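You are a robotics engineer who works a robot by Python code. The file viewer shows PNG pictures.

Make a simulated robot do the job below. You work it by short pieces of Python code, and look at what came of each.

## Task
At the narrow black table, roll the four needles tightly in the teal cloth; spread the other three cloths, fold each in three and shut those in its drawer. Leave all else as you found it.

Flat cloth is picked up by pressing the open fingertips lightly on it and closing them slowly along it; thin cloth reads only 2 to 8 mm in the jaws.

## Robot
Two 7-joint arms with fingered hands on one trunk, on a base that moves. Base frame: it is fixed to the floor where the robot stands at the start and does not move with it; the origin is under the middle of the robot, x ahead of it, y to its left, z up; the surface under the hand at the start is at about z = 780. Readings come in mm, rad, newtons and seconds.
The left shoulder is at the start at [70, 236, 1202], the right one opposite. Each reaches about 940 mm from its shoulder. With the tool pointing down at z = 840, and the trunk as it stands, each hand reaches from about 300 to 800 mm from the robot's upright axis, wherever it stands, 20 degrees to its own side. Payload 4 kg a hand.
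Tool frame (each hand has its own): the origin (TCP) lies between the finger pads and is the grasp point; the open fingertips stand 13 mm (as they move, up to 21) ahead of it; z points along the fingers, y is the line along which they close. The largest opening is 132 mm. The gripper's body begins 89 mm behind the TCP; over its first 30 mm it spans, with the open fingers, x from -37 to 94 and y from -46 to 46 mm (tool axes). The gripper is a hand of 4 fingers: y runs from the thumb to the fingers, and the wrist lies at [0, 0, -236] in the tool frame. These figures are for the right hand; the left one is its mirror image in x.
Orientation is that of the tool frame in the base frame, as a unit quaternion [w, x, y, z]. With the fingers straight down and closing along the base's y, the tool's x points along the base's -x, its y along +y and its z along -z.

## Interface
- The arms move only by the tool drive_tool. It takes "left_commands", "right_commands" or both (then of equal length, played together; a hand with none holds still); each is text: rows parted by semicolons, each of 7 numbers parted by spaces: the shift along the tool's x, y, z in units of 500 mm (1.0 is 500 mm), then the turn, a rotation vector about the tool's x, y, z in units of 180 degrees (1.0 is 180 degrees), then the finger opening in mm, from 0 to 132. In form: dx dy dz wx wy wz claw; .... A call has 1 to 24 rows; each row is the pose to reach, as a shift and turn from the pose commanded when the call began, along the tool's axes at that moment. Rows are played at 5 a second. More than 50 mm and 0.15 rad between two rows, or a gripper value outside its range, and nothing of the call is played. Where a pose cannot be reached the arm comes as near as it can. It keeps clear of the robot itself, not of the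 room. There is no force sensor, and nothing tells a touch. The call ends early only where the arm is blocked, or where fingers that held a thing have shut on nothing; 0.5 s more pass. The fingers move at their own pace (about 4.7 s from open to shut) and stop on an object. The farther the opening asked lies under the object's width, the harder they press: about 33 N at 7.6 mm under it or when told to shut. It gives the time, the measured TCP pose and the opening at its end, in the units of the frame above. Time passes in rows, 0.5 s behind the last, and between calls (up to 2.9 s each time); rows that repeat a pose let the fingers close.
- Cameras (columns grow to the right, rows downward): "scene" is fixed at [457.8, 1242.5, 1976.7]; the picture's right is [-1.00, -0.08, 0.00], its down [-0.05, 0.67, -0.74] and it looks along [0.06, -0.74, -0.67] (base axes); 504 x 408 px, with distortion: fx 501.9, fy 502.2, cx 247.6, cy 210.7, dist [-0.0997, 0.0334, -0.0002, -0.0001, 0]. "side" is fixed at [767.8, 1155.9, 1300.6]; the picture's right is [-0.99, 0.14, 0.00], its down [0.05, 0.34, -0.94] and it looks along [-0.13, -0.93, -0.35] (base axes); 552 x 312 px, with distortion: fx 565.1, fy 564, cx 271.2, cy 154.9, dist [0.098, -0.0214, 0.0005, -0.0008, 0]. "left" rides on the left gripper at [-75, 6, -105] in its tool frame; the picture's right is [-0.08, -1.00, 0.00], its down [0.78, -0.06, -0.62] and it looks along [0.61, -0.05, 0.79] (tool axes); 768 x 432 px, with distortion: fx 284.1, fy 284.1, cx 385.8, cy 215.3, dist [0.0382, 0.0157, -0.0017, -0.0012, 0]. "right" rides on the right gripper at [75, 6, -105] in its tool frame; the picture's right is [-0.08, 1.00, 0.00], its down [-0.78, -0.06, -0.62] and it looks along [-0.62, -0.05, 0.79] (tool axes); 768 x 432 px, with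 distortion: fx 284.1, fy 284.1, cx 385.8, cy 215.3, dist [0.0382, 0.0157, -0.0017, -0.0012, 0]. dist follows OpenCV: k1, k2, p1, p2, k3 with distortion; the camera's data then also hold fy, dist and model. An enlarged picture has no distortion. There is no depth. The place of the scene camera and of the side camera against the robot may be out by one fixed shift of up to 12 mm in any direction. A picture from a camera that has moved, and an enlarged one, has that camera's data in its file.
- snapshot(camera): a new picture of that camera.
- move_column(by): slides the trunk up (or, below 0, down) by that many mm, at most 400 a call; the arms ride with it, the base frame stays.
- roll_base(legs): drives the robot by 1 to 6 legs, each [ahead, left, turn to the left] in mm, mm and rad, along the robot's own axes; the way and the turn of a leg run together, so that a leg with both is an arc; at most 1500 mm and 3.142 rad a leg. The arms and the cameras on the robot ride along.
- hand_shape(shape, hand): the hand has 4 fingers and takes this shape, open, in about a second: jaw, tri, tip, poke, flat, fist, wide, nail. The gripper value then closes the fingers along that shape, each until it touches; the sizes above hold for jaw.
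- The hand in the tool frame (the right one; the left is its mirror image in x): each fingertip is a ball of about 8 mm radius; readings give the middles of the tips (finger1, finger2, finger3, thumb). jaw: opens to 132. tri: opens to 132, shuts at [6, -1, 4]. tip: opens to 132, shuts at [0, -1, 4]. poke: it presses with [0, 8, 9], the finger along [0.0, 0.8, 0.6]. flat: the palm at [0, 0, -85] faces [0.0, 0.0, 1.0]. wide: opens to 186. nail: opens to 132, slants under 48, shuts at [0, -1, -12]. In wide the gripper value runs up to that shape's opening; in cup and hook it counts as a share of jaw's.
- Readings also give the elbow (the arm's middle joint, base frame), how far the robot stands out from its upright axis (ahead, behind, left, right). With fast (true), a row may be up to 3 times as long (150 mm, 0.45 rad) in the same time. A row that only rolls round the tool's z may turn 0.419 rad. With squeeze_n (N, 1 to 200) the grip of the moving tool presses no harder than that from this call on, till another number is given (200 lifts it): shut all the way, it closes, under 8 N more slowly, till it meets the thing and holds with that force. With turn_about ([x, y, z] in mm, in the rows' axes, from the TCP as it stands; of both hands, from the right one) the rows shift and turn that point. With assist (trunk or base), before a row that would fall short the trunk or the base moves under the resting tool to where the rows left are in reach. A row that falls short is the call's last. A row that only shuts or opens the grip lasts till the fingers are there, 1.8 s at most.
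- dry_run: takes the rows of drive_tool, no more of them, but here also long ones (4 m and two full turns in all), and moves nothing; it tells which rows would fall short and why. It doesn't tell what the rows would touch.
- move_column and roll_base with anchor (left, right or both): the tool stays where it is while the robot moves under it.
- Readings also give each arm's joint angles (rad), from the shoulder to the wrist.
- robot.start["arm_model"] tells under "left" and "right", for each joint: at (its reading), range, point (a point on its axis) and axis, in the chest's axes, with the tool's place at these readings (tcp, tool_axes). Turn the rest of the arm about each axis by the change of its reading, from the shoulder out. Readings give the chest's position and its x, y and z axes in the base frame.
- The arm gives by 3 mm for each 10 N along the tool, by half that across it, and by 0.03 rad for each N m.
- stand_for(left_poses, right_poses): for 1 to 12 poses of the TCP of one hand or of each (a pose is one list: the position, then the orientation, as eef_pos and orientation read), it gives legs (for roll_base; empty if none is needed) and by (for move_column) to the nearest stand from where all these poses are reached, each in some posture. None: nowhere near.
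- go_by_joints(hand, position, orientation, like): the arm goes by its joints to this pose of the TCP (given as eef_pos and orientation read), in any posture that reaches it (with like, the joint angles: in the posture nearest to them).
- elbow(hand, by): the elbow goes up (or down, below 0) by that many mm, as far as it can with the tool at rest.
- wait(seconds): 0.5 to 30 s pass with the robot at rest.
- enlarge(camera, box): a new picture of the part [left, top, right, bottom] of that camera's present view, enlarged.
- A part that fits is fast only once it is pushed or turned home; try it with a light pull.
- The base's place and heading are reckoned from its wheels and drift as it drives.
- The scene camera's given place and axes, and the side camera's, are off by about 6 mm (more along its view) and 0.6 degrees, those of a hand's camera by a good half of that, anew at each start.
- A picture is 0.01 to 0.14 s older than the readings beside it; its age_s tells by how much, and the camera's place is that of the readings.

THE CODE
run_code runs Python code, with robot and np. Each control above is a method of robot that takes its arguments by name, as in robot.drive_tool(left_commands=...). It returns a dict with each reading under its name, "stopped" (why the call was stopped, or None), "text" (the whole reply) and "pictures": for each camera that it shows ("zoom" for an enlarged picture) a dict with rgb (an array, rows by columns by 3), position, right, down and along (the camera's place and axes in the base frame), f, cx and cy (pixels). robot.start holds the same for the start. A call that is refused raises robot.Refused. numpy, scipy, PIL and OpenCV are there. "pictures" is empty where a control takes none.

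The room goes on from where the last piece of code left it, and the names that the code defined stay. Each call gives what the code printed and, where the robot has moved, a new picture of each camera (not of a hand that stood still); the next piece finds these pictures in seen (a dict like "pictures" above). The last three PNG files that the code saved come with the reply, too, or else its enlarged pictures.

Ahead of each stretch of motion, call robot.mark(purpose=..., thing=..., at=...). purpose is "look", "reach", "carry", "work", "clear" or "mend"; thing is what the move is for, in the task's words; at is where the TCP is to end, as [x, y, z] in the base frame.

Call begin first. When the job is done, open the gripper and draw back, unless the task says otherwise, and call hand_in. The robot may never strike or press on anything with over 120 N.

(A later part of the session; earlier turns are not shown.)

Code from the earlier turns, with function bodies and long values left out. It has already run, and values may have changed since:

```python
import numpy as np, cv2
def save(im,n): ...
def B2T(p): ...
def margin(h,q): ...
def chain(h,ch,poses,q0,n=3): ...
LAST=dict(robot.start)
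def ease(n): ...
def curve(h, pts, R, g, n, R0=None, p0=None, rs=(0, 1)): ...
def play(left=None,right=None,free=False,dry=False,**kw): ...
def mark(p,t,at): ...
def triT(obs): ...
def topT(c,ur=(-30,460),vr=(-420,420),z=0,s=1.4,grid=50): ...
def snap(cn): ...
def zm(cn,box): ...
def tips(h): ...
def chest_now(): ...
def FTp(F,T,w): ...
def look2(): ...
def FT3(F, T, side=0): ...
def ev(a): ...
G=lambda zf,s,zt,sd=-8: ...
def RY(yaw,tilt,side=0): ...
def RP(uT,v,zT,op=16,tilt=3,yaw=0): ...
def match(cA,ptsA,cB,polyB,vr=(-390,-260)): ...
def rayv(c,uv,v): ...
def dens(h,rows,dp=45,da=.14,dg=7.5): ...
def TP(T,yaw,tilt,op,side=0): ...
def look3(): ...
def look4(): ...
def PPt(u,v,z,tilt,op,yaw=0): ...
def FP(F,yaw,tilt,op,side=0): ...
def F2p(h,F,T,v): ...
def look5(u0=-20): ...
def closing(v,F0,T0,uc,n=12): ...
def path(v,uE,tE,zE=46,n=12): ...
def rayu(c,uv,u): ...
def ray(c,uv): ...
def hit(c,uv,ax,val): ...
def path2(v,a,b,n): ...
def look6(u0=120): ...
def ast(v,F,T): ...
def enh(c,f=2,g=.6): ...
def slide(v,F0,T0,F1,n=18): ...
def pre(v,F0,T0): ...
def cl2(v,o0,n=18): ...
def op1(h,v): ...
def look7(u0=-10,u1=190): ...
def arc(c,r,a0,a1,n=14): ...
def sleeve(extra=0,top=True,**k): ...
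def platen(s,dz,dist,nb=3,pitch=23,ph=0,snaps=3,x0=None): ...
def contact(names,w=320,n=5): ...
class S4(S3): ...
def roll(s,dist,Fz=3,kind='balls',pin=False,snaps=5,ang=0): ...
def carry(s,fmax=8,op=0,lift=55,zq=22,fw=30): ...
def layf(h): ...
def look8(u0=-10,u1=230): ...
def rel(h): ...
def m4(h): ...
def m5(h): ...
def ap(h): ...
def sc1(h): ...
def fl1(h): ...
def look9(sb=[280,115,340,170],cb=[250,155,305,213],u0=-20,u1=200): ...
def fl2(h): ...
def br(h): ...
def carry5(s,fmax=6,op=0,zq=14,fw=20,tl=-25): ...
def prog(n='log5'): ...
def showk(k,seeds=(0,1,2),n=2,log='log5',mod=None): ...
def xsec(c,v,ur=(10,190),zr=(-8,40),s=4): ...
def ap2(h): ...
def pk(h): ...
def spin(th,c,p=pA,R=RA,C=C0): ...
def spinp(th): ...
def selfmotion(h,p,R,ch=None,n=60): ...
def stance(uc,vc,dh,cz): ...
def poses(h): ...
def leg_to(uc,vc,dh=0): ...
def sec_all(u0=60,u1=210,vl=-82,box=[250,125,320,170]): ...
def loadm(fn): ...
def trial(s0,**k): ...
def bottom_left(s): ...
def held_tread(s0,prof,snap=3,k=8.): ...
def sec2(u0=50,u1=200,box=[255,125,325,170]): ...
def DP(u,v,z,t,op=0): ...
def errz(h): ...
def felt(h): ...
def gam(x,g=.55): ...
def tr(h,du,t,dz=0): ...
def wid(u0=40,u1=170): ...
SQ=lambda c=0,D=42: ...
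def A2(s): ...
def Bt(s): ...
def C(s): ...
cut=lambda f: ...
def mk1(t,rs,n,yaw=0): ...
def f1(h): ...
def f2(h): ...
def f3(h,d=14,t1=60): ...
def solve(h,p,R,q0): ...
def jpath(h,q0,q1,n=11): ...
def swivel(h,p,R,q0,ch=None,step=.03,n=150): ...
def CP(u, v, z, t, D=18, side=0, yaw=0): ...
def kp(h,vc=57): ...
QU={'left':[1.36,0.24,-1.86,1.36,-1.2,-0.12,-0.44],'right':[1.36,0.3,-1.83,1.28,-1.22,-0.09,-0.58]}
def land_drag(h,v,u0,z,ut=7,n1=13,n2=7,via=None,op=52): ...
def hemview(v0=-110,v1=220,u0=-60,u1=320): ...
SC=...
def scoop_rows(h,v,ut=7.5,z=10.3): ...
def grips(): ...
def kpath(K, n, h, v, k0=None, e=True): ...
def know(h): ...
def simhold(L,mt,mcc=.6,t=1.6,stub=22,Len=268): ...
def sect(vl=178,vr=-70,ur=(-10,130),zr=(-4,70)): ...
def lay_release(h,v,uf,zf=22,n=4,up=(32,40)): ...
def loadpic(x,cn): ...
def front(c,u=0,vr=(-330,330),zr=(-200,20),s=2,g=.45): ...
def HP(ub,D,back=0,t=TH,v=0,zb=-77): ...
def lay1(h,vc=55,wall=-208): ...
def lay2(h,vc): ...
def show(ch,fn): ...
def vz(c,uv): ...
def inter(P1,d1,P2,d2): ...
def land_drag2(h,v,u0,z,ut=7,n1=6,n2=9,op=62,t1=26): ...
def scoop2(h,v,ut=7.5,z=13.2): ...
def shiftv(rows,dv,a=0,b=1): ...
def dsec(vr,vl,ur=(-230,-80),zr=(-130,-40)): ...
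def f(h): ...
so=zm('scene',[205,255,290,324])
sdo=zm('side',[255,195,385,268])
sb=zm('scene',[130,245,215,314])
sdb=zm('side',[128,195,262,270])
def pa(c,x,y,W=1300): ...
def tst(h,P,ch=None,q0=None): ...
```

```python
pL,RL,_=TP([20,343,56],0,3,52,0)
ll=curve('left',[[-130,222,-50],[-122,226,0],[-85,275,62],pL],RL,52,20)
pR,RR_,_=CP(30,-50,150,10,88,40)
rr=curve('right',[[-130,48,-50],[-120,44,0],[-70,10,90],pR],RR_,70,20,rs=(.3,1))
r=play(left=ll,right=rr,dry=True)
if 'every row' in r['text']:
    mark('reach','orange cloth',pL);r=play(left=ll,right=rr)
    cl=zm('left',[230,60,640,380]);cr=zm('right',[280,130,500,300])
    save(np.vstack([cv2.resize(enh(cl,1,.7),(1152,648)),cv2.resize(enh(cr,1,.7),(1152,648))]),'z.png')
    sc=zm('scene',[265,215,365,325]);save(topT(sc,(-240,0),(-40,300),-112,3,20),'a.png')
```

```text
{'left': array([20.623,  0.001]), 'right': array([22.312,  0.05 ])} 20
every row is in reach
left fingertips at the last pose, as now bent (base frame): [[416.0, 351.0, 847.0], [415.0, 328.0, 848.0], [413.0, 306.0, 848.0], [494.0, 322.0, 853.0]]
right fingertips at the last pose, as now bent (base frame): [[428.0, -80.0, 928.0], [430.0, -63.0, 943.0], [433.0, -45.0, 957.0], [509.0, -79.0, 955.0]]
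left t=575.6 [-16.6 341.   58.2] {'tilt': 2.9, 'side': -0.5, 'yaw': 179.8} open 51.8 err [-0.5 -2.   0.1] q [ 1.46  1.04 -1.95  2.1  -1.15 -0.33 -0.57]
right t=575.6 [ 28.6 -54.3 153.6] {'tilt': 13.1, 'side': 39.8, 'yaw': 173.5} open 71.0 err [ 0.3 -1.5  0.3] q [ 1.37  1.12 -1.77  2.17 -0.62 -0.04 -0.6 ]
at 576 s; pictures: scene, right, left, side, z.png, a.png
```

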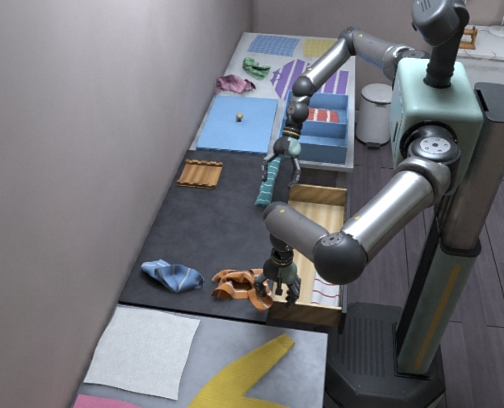

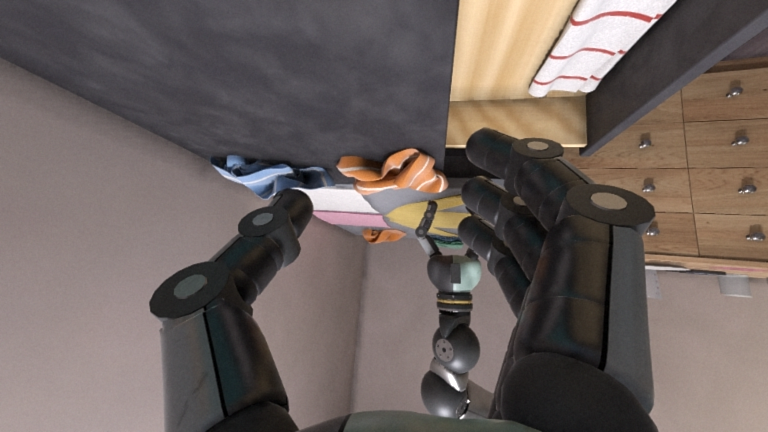

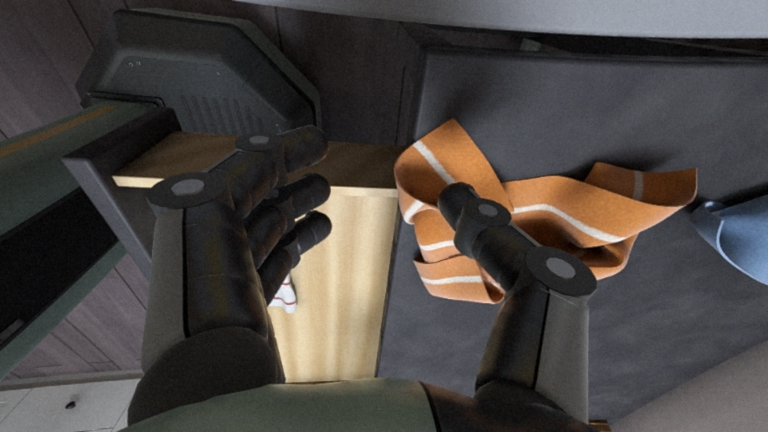

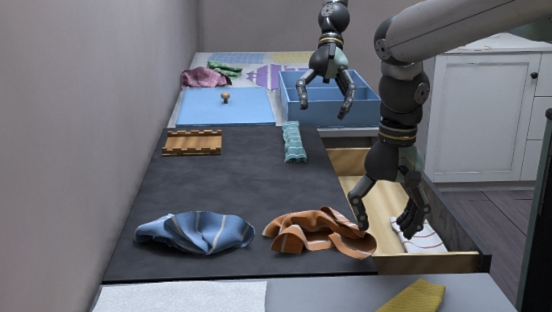

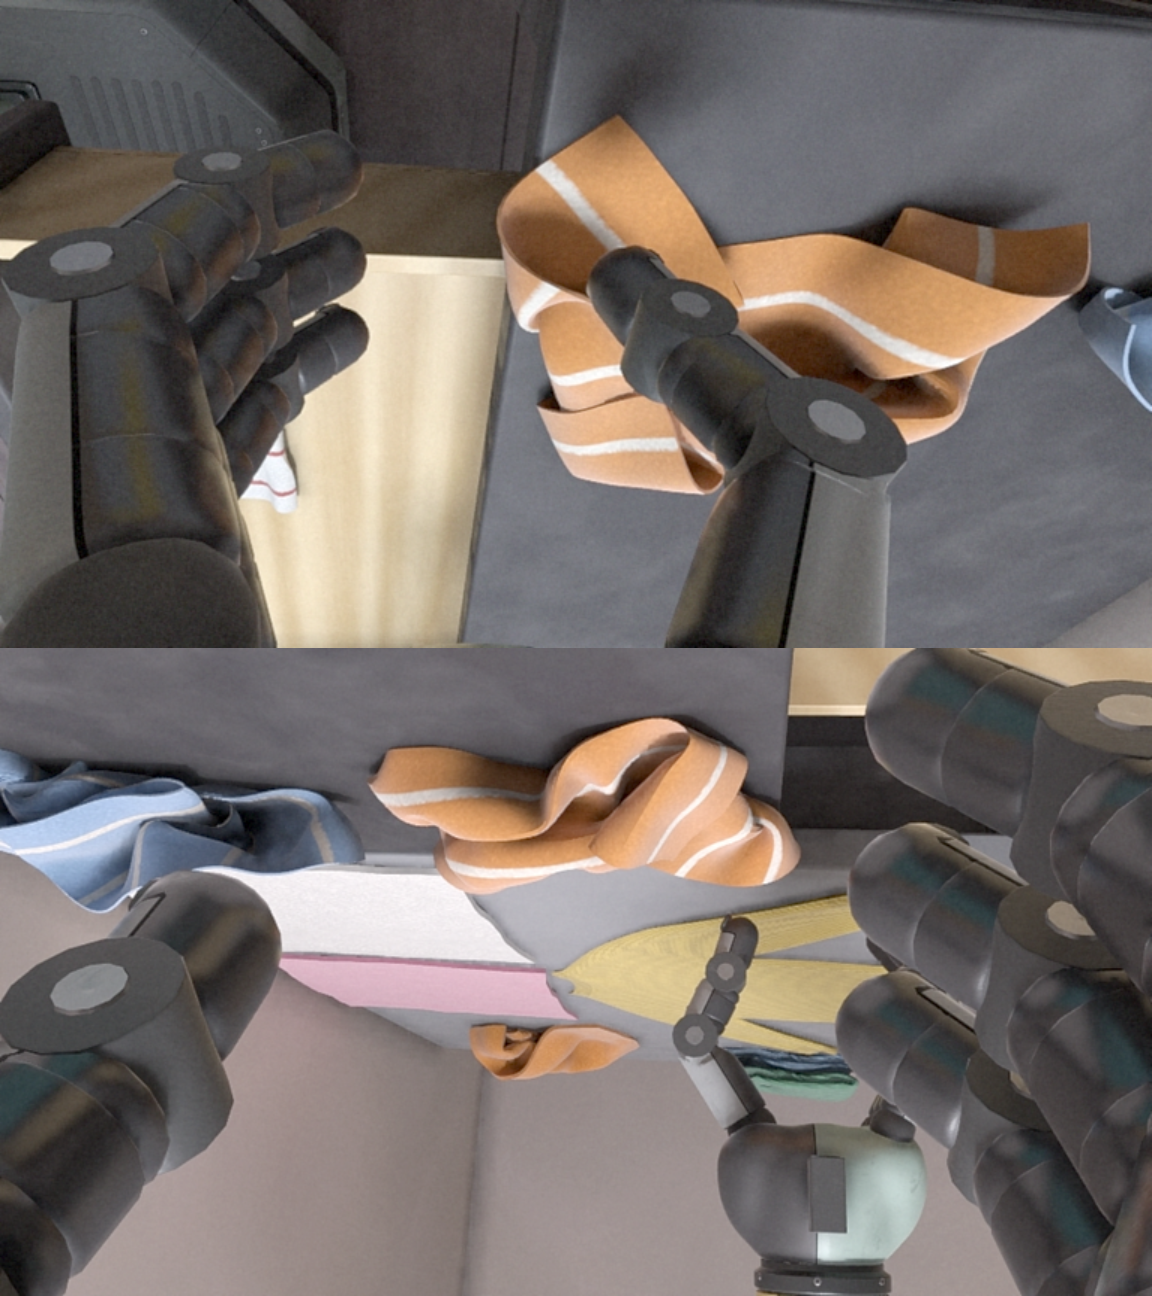

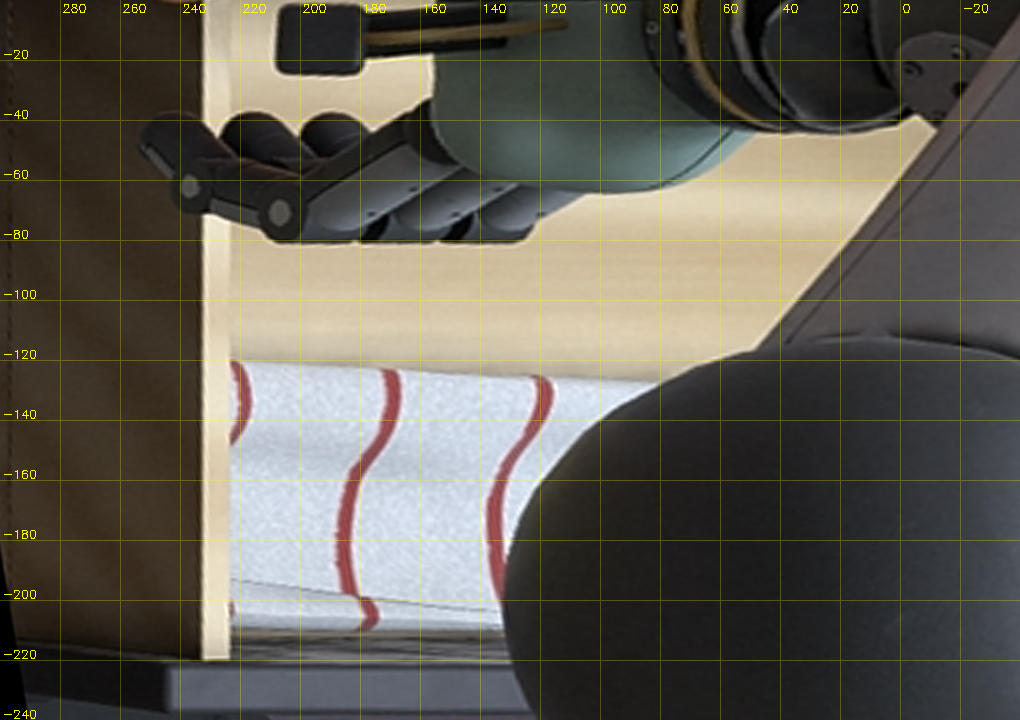

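```python
cl2=zm('left',[370,90,560,260])
save(np.hstack([topT(cl2,(-30,90),(290,400),1,6,10),topT(so,(-30,90),(290,400),1,6,10)]),'a.png')
print(triT([pa(cl,618,117,1152),pa(so,850,860)]),triT([pa(cl,543,167,1152),pa(so,958,803)]),triT([pa(cl,548,288,1152),pa(so,975,610)]))
```

```text
(array([ 23.9, 366.4,   3.5]), [2.0, 2.0]) (array([  5.3, 350. ,   3.3]), [1.7, 1.7]) (array([  3.6, 337.2,  46. ]), [0.9, 0.9])
at 576 s; pictures: a.png
```

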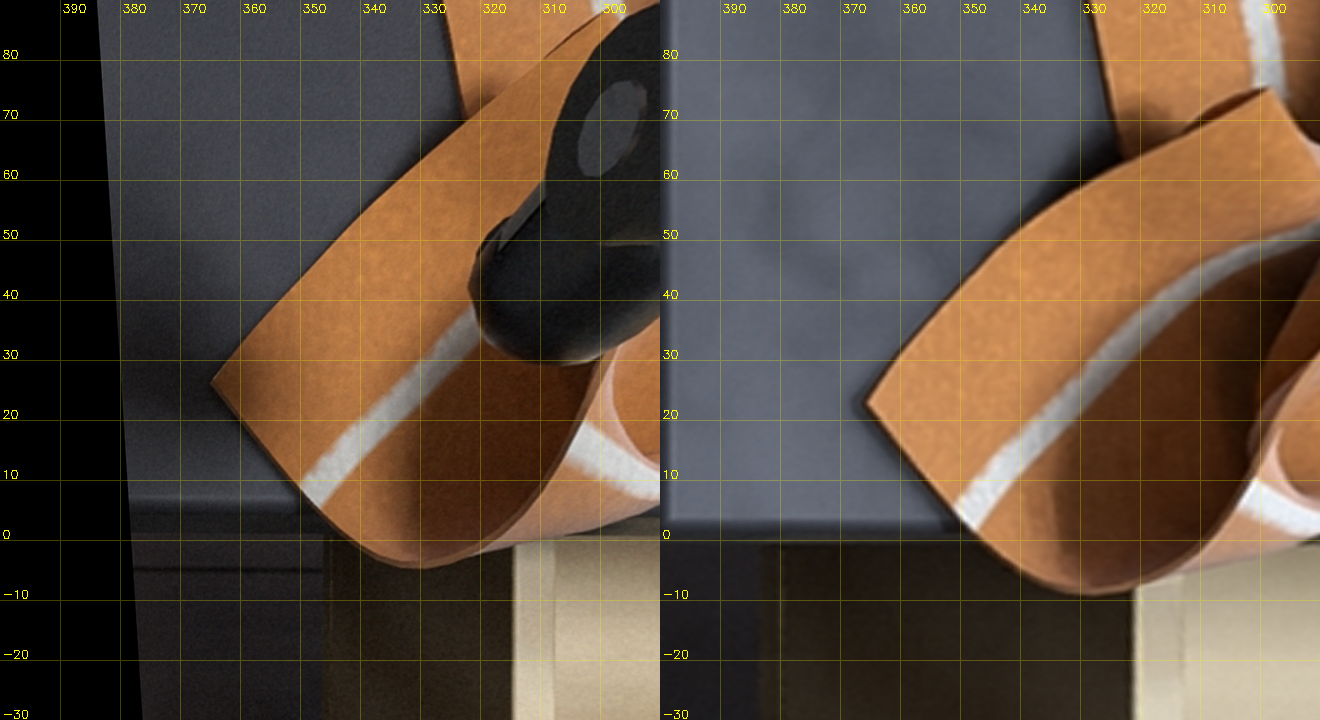

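```python
def ld3(h,v,u0,z,ut,n1=6,n2=6,op=52,s=0,t1=26):
    p1,R1,_=TP([u0,v,z],0,2,op,s);rows=curve(h,[p1],R1,op,n1);rows.append(rows[-1])
    for e in ease(n2): rows.append(TP([u0+(ut-u0)*e,v,z],0,2+(t1-2)*e,op,s))
    return rows
mark('reach','orange cloth',[-22,343,0])
r=play(left=ld3('left',343,34,9.8,9.5),squeeze_n=10);print(tips('left').round(1))
cl2=zm('left',[280,70,560,290]);sdo=zm('side',[300,200,430,273])
save(np.vstack([cv2.resize(enh(cl2,1,.7),(1152,648)),cv2.resize(enh(sdo,1,.7),(1152,648))]),'z.png')
```

```text
left t=578.7 [-23.8 340.6  -1. ] {'tilt': 26.2, 'side': 0.1, 'yaw': 180.0} open 52.4 err [ 0.8 -2.4  1.4] q [ 1.17  1.18 -2.11  2.19 -0.33 -0.9  -1.11]
[[-51.6 363.5 -20.1]
 [-52.  341.7 -20.2]
 [-52.3 317.4 -21.5]
 [ 10.2 341.   12.4]]
at 579 s; pictures: scene, left, side, z.png
```

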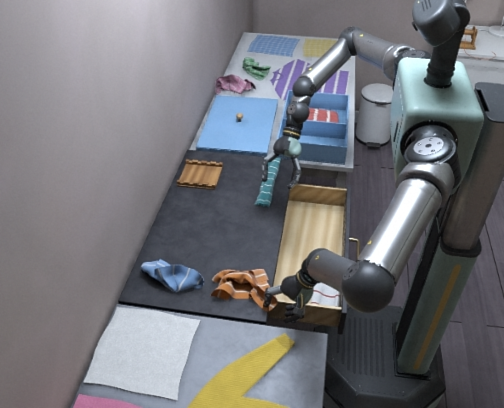

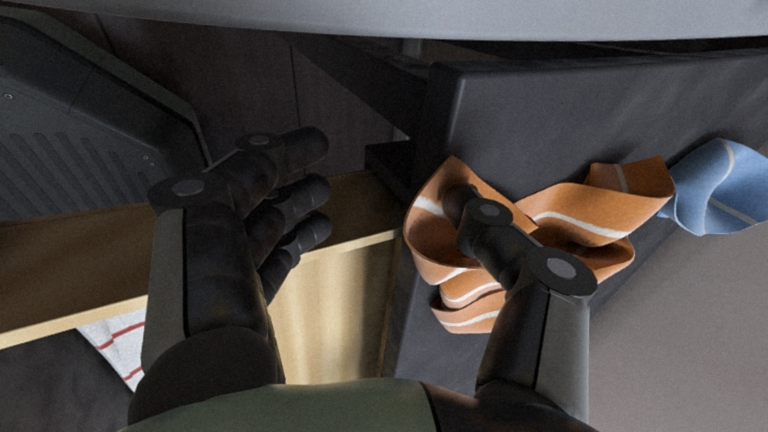

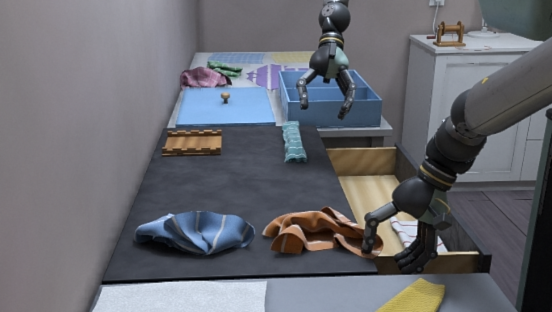

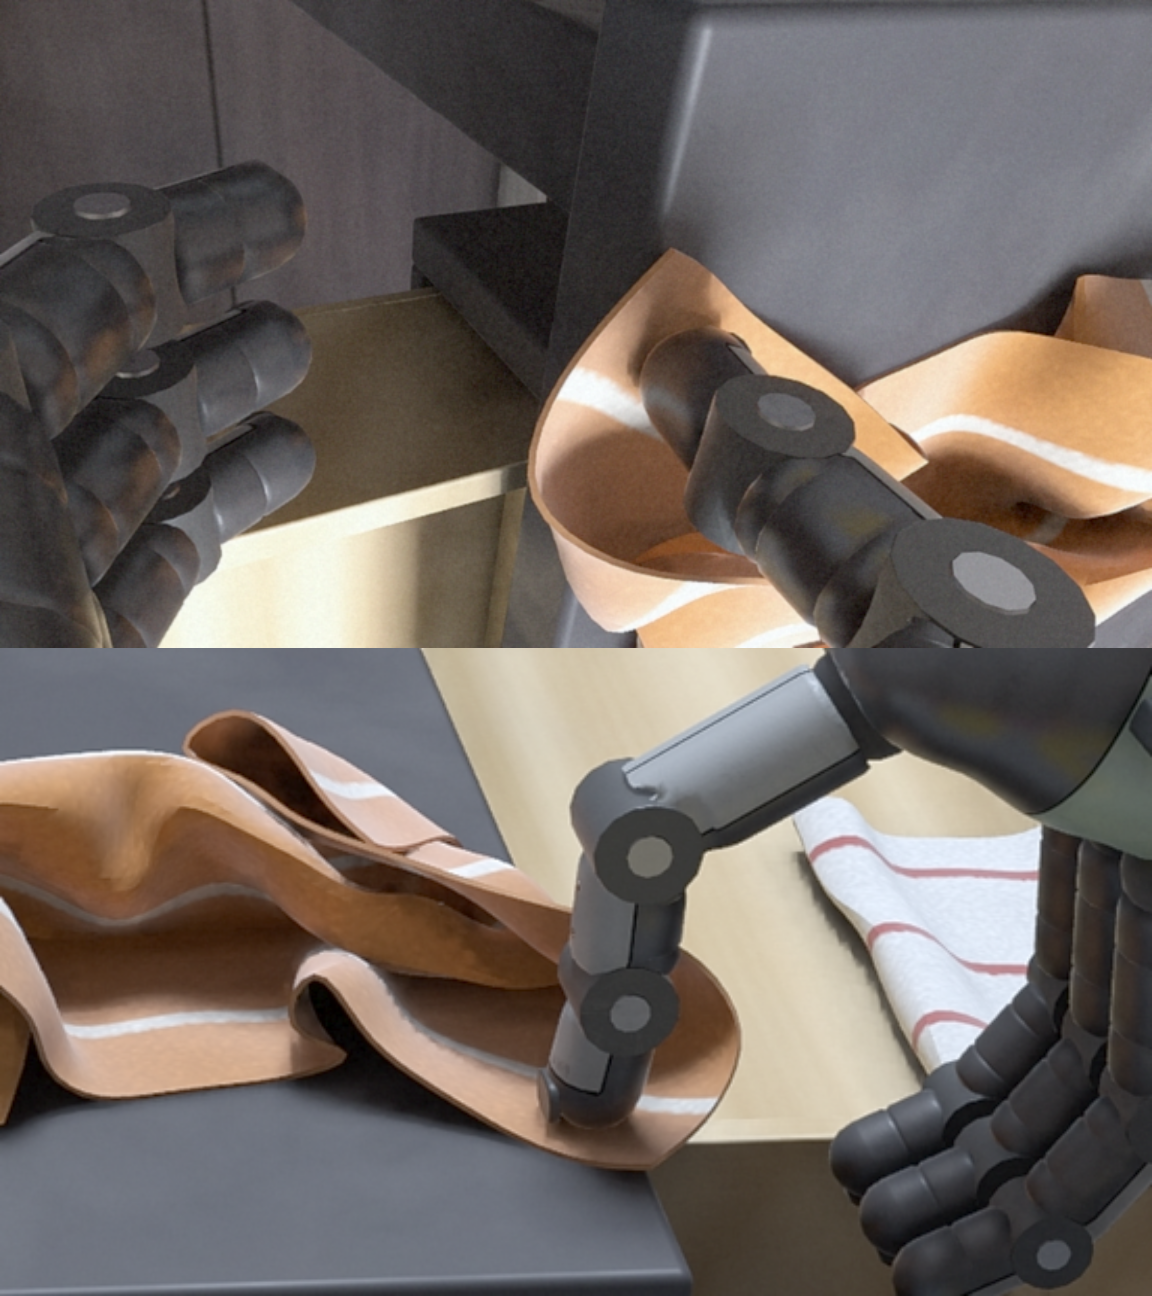

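```python
mark('reach','orange cloth',[0,343,12])
r=play(left=[TP([9.5,343,10.3],0,t,D-18,0) for D,t in SC],squeeze_n=12);print(tips('left').round(1))
cl2=zm('left',[280,70,560,290]);sdo=zm('side',[300,200,430,273])
save(np.vstack([cv2.resize(enh(cl2,1,.7),(1152,648)),cv2.resize(enh(sdo,1,.7),(1152,648))]),'z.png')
```

```text
left t=582.2 [ -1.1 342.1  12.8] {'tilt': 20.0, 'side': 0.1, 'yaw': 180.0} open 0.0 err [ 0.2 -0.9  2.2] q [ 1.13  1.15 -1.84  2.14 -0.76 -0.75 -0.87]
[[ -1.2 365.3   7.9]
 [ -5.  341.9   4.2]
 [ -3.1 318.8   7.4]
 [ 10.5 341.6  13. ]]
at 582 s; pictures: scene, left, side, z.png
```

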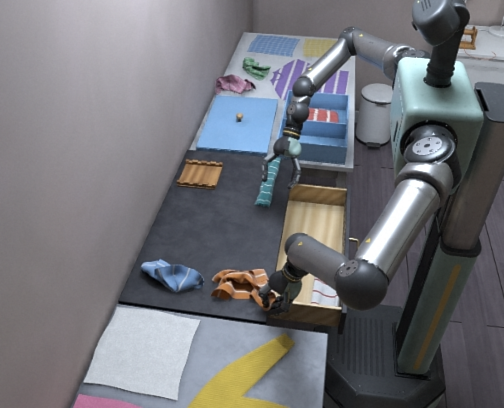

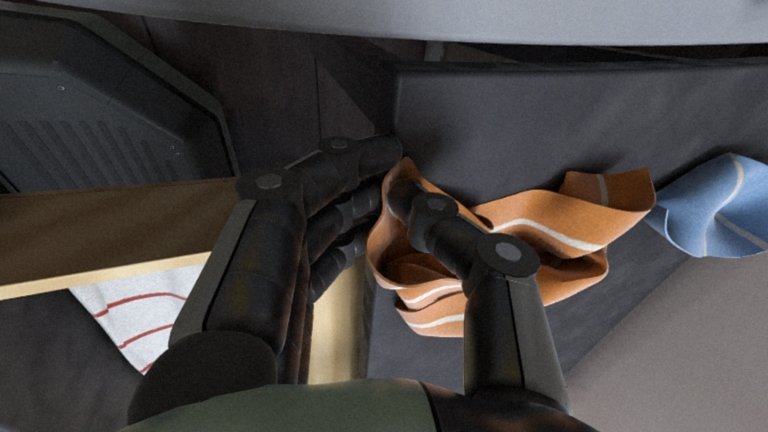

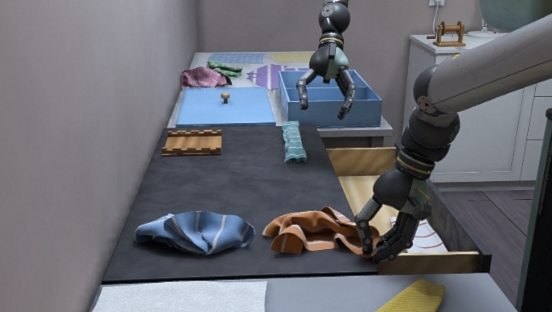

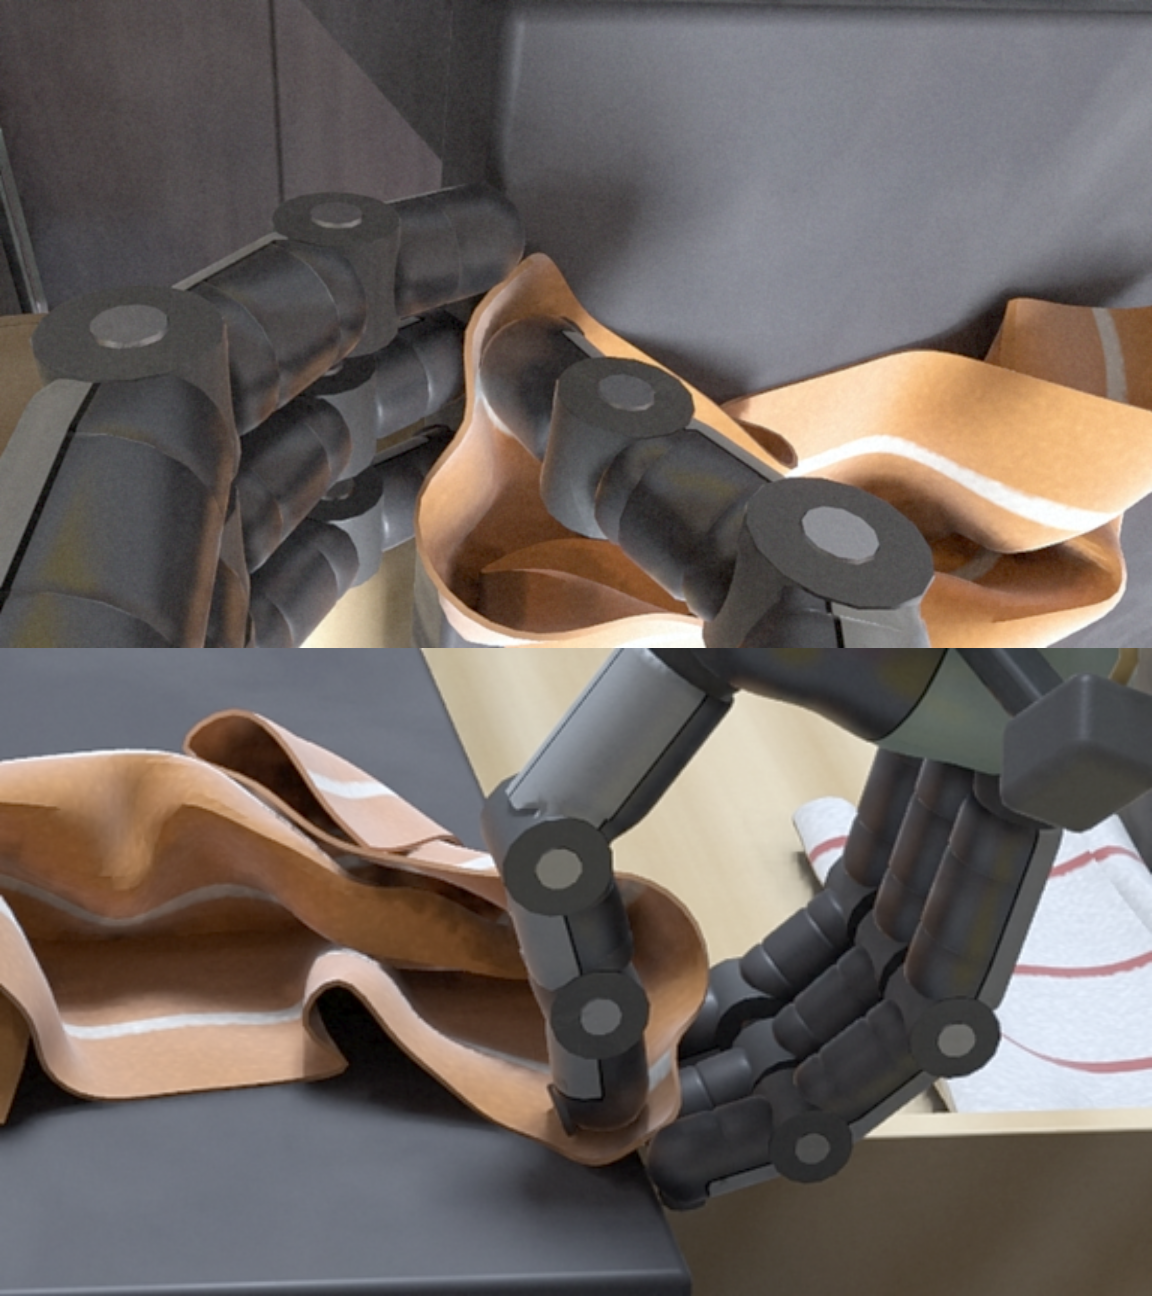

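```python
pL,RL,_=CP(85,165,322,22)
ll=curve('left',[[12,335,70],[45,285,190],[72,215,280],pL],RL,0,22)
r=play(left=ll,dry=True)
def hang():
    sz=zm('side',[190,0,430,260]);sc=zm('scene',[170,120,340,300]);cr=snap('right');cl=snap('left')
    save(np.hstack([cv2.resize(enh(sz,1,.7),None,fx=1.6,fy=1.6),cv2.resize(enh(sc,1,.7),(616,499))]),'a.png');return sz,sc,cr,cl
if 'every row' in r['text']:
    mark('work','orange cloth',pL);r=play(left=ll);sz,sc,cr,cl=hang()
```

```text
{'left': array([21.656,  0.002])} 22
every row is in reach
left fingertips at the last pose, as now bent (base frame): [[541.0, 162.0, 1118.0], [535.0, 140.0, 1114.0], [535.0, 117.0, 1117.0], [550.0, 139.0, 1123.0]]
left t=587.7 [ 82.6 164.8 325.3] {'tilt': 21.7, 'side': 0.1, 'yaw': 179.9} open 0.0 err [ 0.3 -0.2 -0.5] q [ 2.22  0.5  -1.96  2.2  -1.23  0.04  0.09]
Traceback (most recent call last):
  File "code368", line 9, in <module>
    mark('work','orange cloth',pL);r=play(left=ll);sz,sc,cr,cl=hang()
                                                               ~~~~^^
  File "code368", line 7, in hang
    save(np.hstack([cv2.resize(enh(sz,1,.7),None,fx=1.6,fy=1.6),cv2.resize(enh(sc,1,.7),(616,499))]),'a.png');return sz,sc,cr,cl
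         ~~~~~~~~~^^^^^^^^^^^^^^^^^^^^^^^^^^^^^^^^^^^^^^^^^^^^^^^^^^^^^^^^^^^^^^^^^^^^^^^^^^^^^^^^^^
ValueError: all the input array dimensions except for the concatenation axis must match exactly, but along dimension 0, the array at index 0 has size 504 and the array at index 1 has size 499
at 588 s; pictures: scene, left, side, 1325_zoom.png, 1326_zoom.png
```

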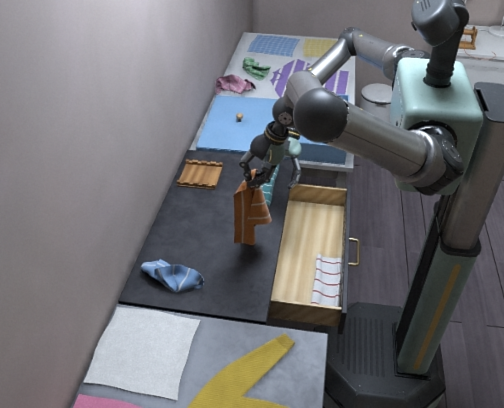

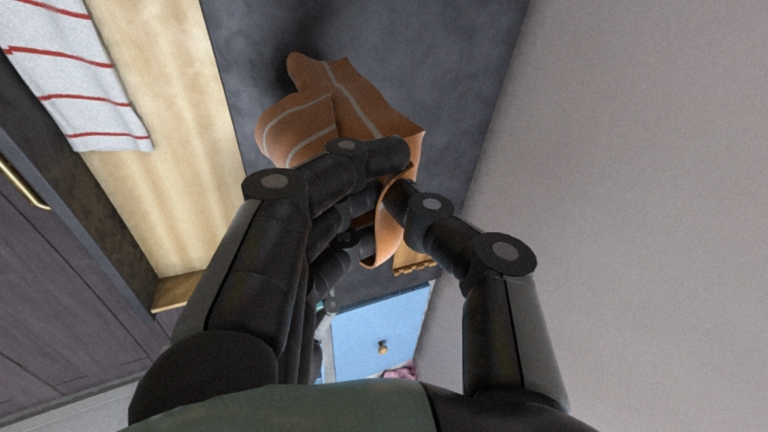

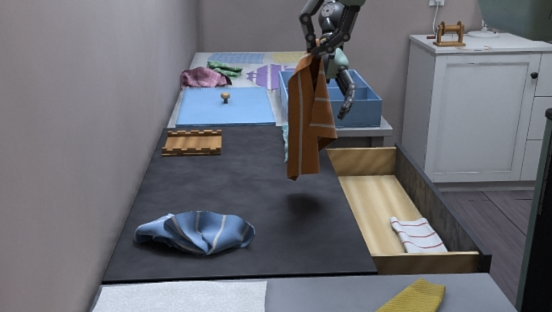

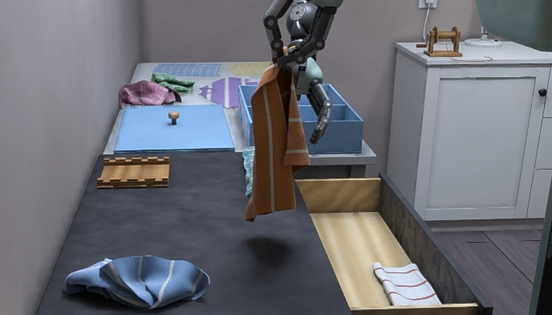

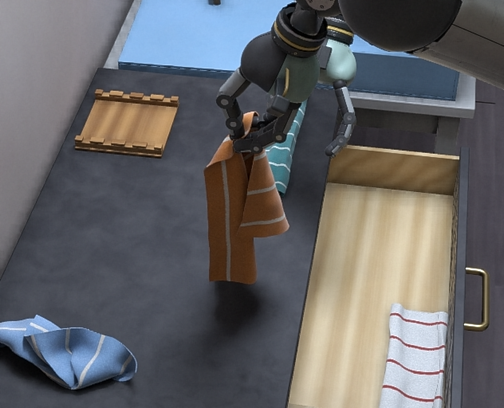

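```python
def fit(c,H,g=.7):
    im=enh(c,1,g);return cv2.resize(im,(int(im.shape[1]*H/im.shape[0]),H),interpolation=cv2.INTER_CUBIC)
def crop_(im,x0,x1): return im[:,int(im.shape[1]*x0):int(im.shape[1]*x1)]
sz=zm('side',[180,30,450,200]);sc=zm('scene',[205,165,305,260]);cr=zm('right',[150,170,600,432])
save(np.hstack([crop_(fit(sz,800),.3,.7),crop_(fit(sc,800),.15,.85)]),'a.png');save(fit(cr,800),'b.png')
cl=zm('left',[230,30,480,290]);save(fit(cl,700),'c.png')
```

```text
at 592 s; pictures: a.png, b.png, c.png
```

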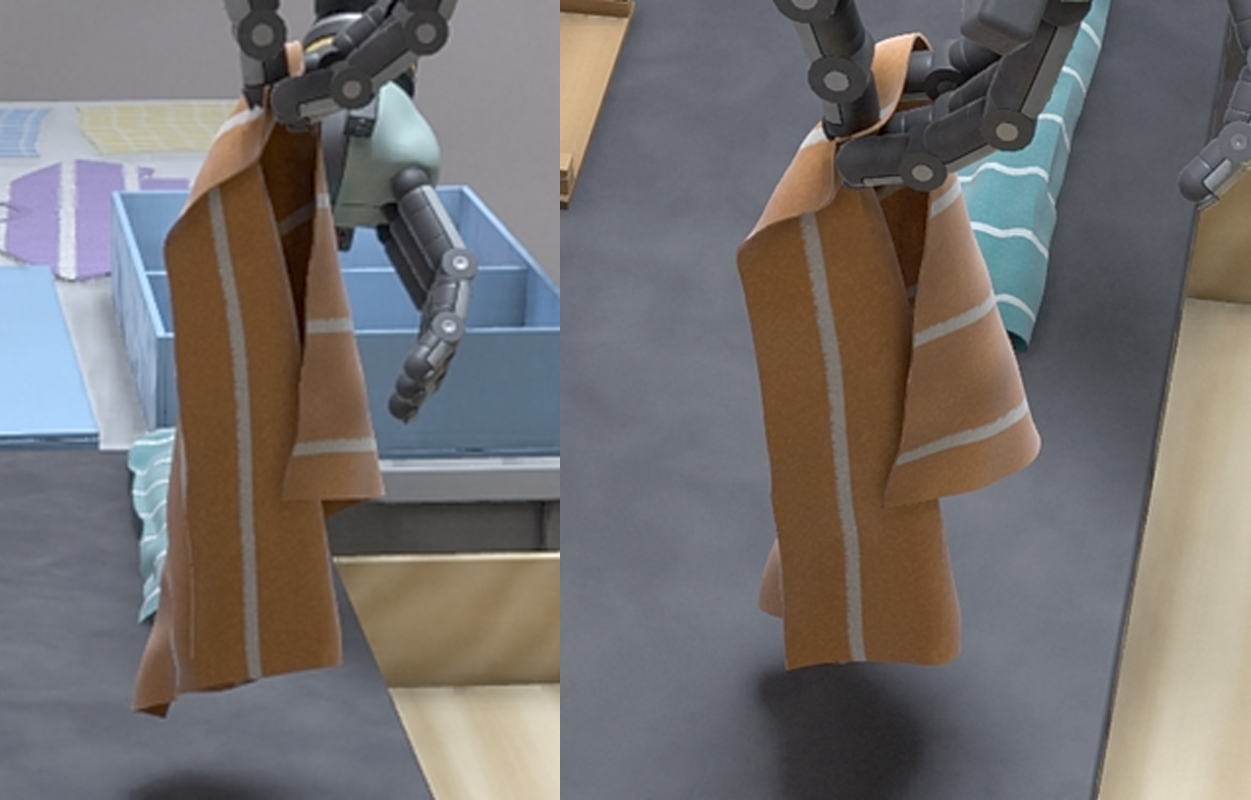

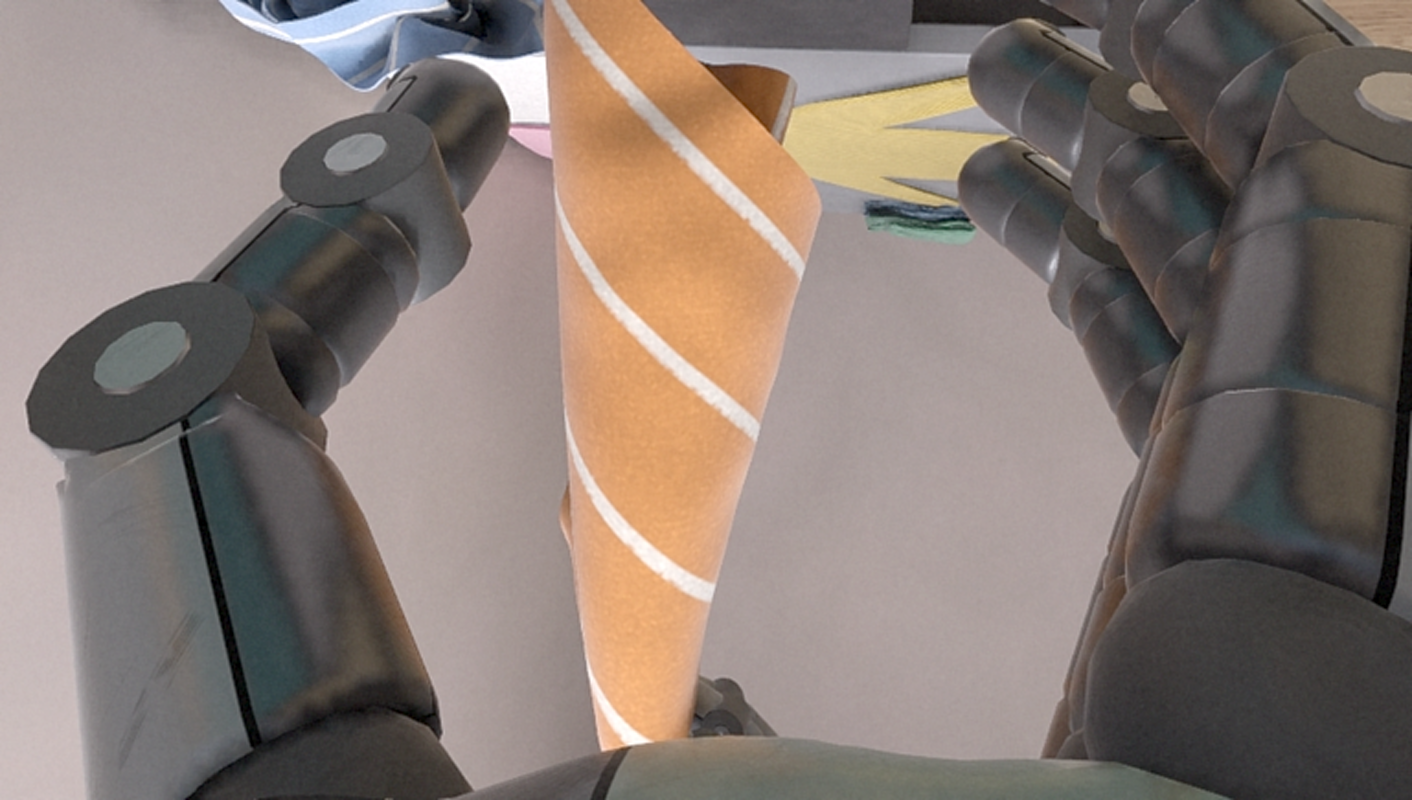

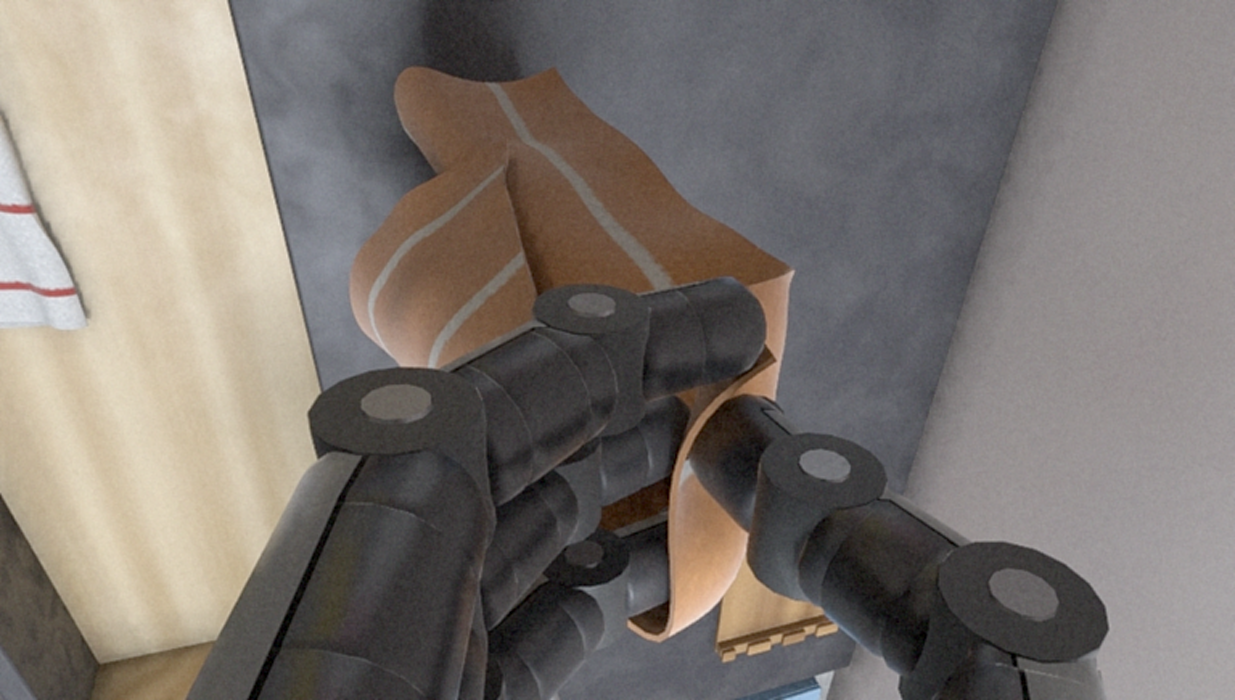

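```python
def pf(c,x,y,H,x0=0,off=0):
    k=c['rgb'].shape[0]/H;W=int(c['rgb'].shape[1]*H/c['rgb'].shape[0]);return (c,((x-off+int(W*x0)+.5)*k-.5,(y+.5)*k-.5))
S_=lambda x,y:pf(sz,x,y,800,.3);C_=lambda x,y:pf(sc,x,y,800,.15,560);R_=lambda x,y:pf(cr,x,y,800);L_=lambda x,y:pf(cl,x,y,700)
for nm,ob_ in (('K2',[S_(283,499),C_(885,505),L_(510,145)]),('str5',[S_(294,449),C_(898,461),L_(503,168)]),('str4',[S_(305,326),C_(914,340),L_(522,260)]),
  ('bend',[S_(384,494),C_(1040,450),R_(820,205)]),('K3',[S_(183,697),C_(787,669),L_(556,68)]),('K3str',[S_(255,679),C_(857,660),L_(493,84)]),('K3bend',[S_(341,664),C_(958,655),L_(408,69)]),
  ('top kink',[S_(165,245),C_(738,252),L_(793,270)])):
    print(nm,triT(ob_))
cr2=snap('right');save(np.hstack([enh(cr2,2,.7)[:,400:1150],enh(snap('left'),2,.7)[:,400:1100]]),'b.png')
```

```text
K2 (array([ 81.8, 175. , 159.9]), [1.4, 3.9, 5.2])
str5 (array([ 77. , 173.7, 180.4]), [0.6, 3.4, 3.9])
str4 (array([ 72.5, 165. , 229.2]), [0.6, 2.9, 3.1])
bend (array([ 30.5, 119. , 142.2]), [1.4, 0.8, 2.0])
K3 (array([118.8, 180.9,  76.2]), [2.0, 5.6, 3.9])
K3str (array([ 91.5, 176.9,  81.9]), [1.3, 3.7, 4.8])
K3bend (array([ 56.8, 181.8,  91.5]), [2.6, 7.3, 8.0])
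top kink (array([130.4, 173.1, 266.3]), [2.0, 1.7, 2.4])
at 595 s; pictures: b.png
```

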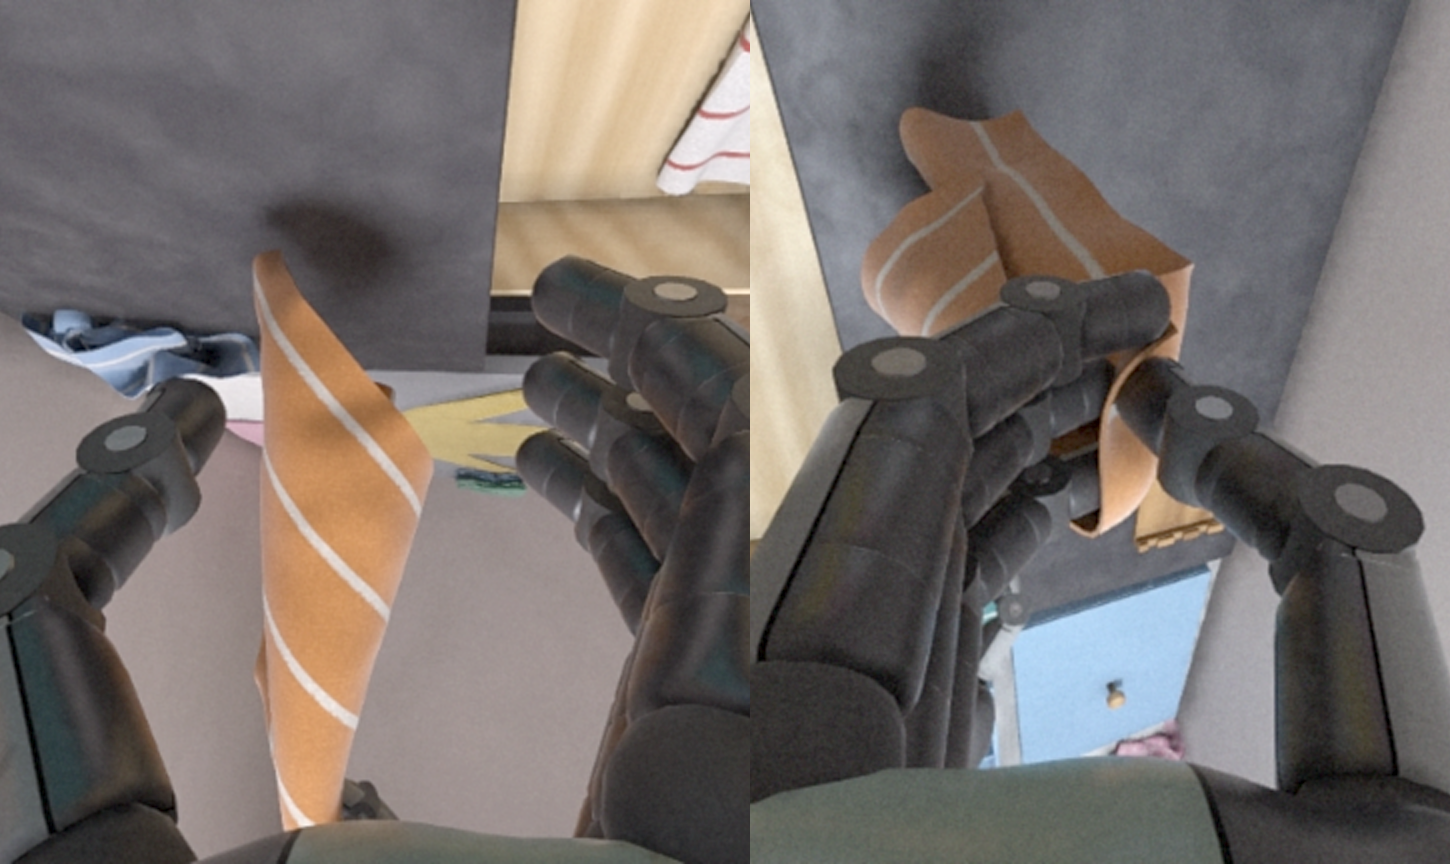

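```python
pL,RL,_=CP(195,165,345,20,18,55,-90)
ll=curve('left',[pL],RL,0,22)
pR,RR_,_=CP(200,-40,170,0,88,55)
rr=curve('right',[pR],RR_,70,22)
tst('left',ll[3::3],q0=LAST['left_joint angles']);tst('right',rr[3::3],q0=LAST['right_joint angles'])
r=play(left=ll,right=rr,dry=True)
```

```text
left [0.24, 0.24, 0.23, 0.23, 0.24, 0.26, 0.27] [ 1.6   0.96 -1.54  2.24 -0.84 -0.66 -2.31]
right [0.44, 0.55, 0.64, 0.61, 0.59, 0.58, 0.58] [ 1.23  0.73 -1.43  1.29 -0.89  0.61 -0.93]
{'left': array([6.327, 0.081]), 'right': array([9.762, 0.014])} 22
every row is in reach
left fingertips at the last pose, as now bent (base frame): [[663.0, 130.0, 1162.0], [657.0, 137.0, 1139.0], [638.0, 133.0, 1124.0], [648.0, 124.0, 1144.0]]
right fingertips at the last pose, as now bent (base frame): [[596.0, -84.0, 950.0], [597.0, -71.0, 968.0], [598.0, -58.0, 987.0], [685.0, -80.0, 970.0]]
at 595 s; pictures: scene, side
```

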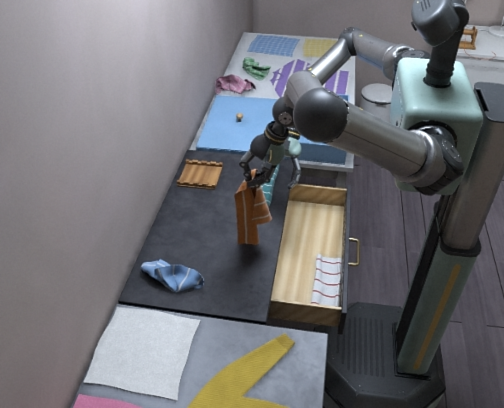

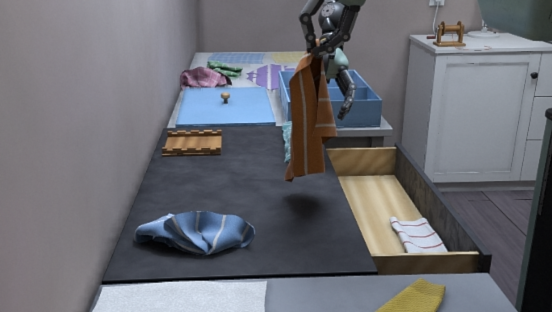

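```python
pL,RL,_=CP(195,160,322,20,18,55,-90)
ll=curve('left',[[140,162,335],pL],RL,0,22,rs=(0,.85))
pR,RR_,_=CP(200,-30,150,0,88,55)
rr=curve('right',[pR],RR_,70,22)
mark('work','orange cloth',pL);r=play(left=ll,right=rr)
def hang(sb=[100,30,370,230],cb=[170,160,280,265]):
    global sz,sc,cr,cl
    sz=zm('side',sb);sc=zm('scene',cb);cr=zm('right',[150,60,620,400]);cl=snap('left')
    save(np.hstack([crop_(fit(sz,800),.3,.7),crop_(fit(sc,800),.15,.85)]),'a.png');save(fit(cr,800),'b.png')
hang()
```

```text
left t=600.6 [191.3 161.3 325. ] {'tilt': 55.1, 'side': -32.3, 'yaw': 73.5} open 0.0 err [-0.5 -1.1  0.8] q [ 2.03  0.85 -2.17  2.24 -0.48 -0.66 -2.23]
right t=600.6 [198.9 -36.  153.3] {'tilt': 0.2, 'side': 55.1, 'yaw': -179.9} open 71.0 err [-0.1 -2.3  0.7] q [ 1.36  0.71 -1.74  1.3  -0.6   0.69 -0.78]
at 601 s; pictures: scene, right, left, side, a.png, b.png
```

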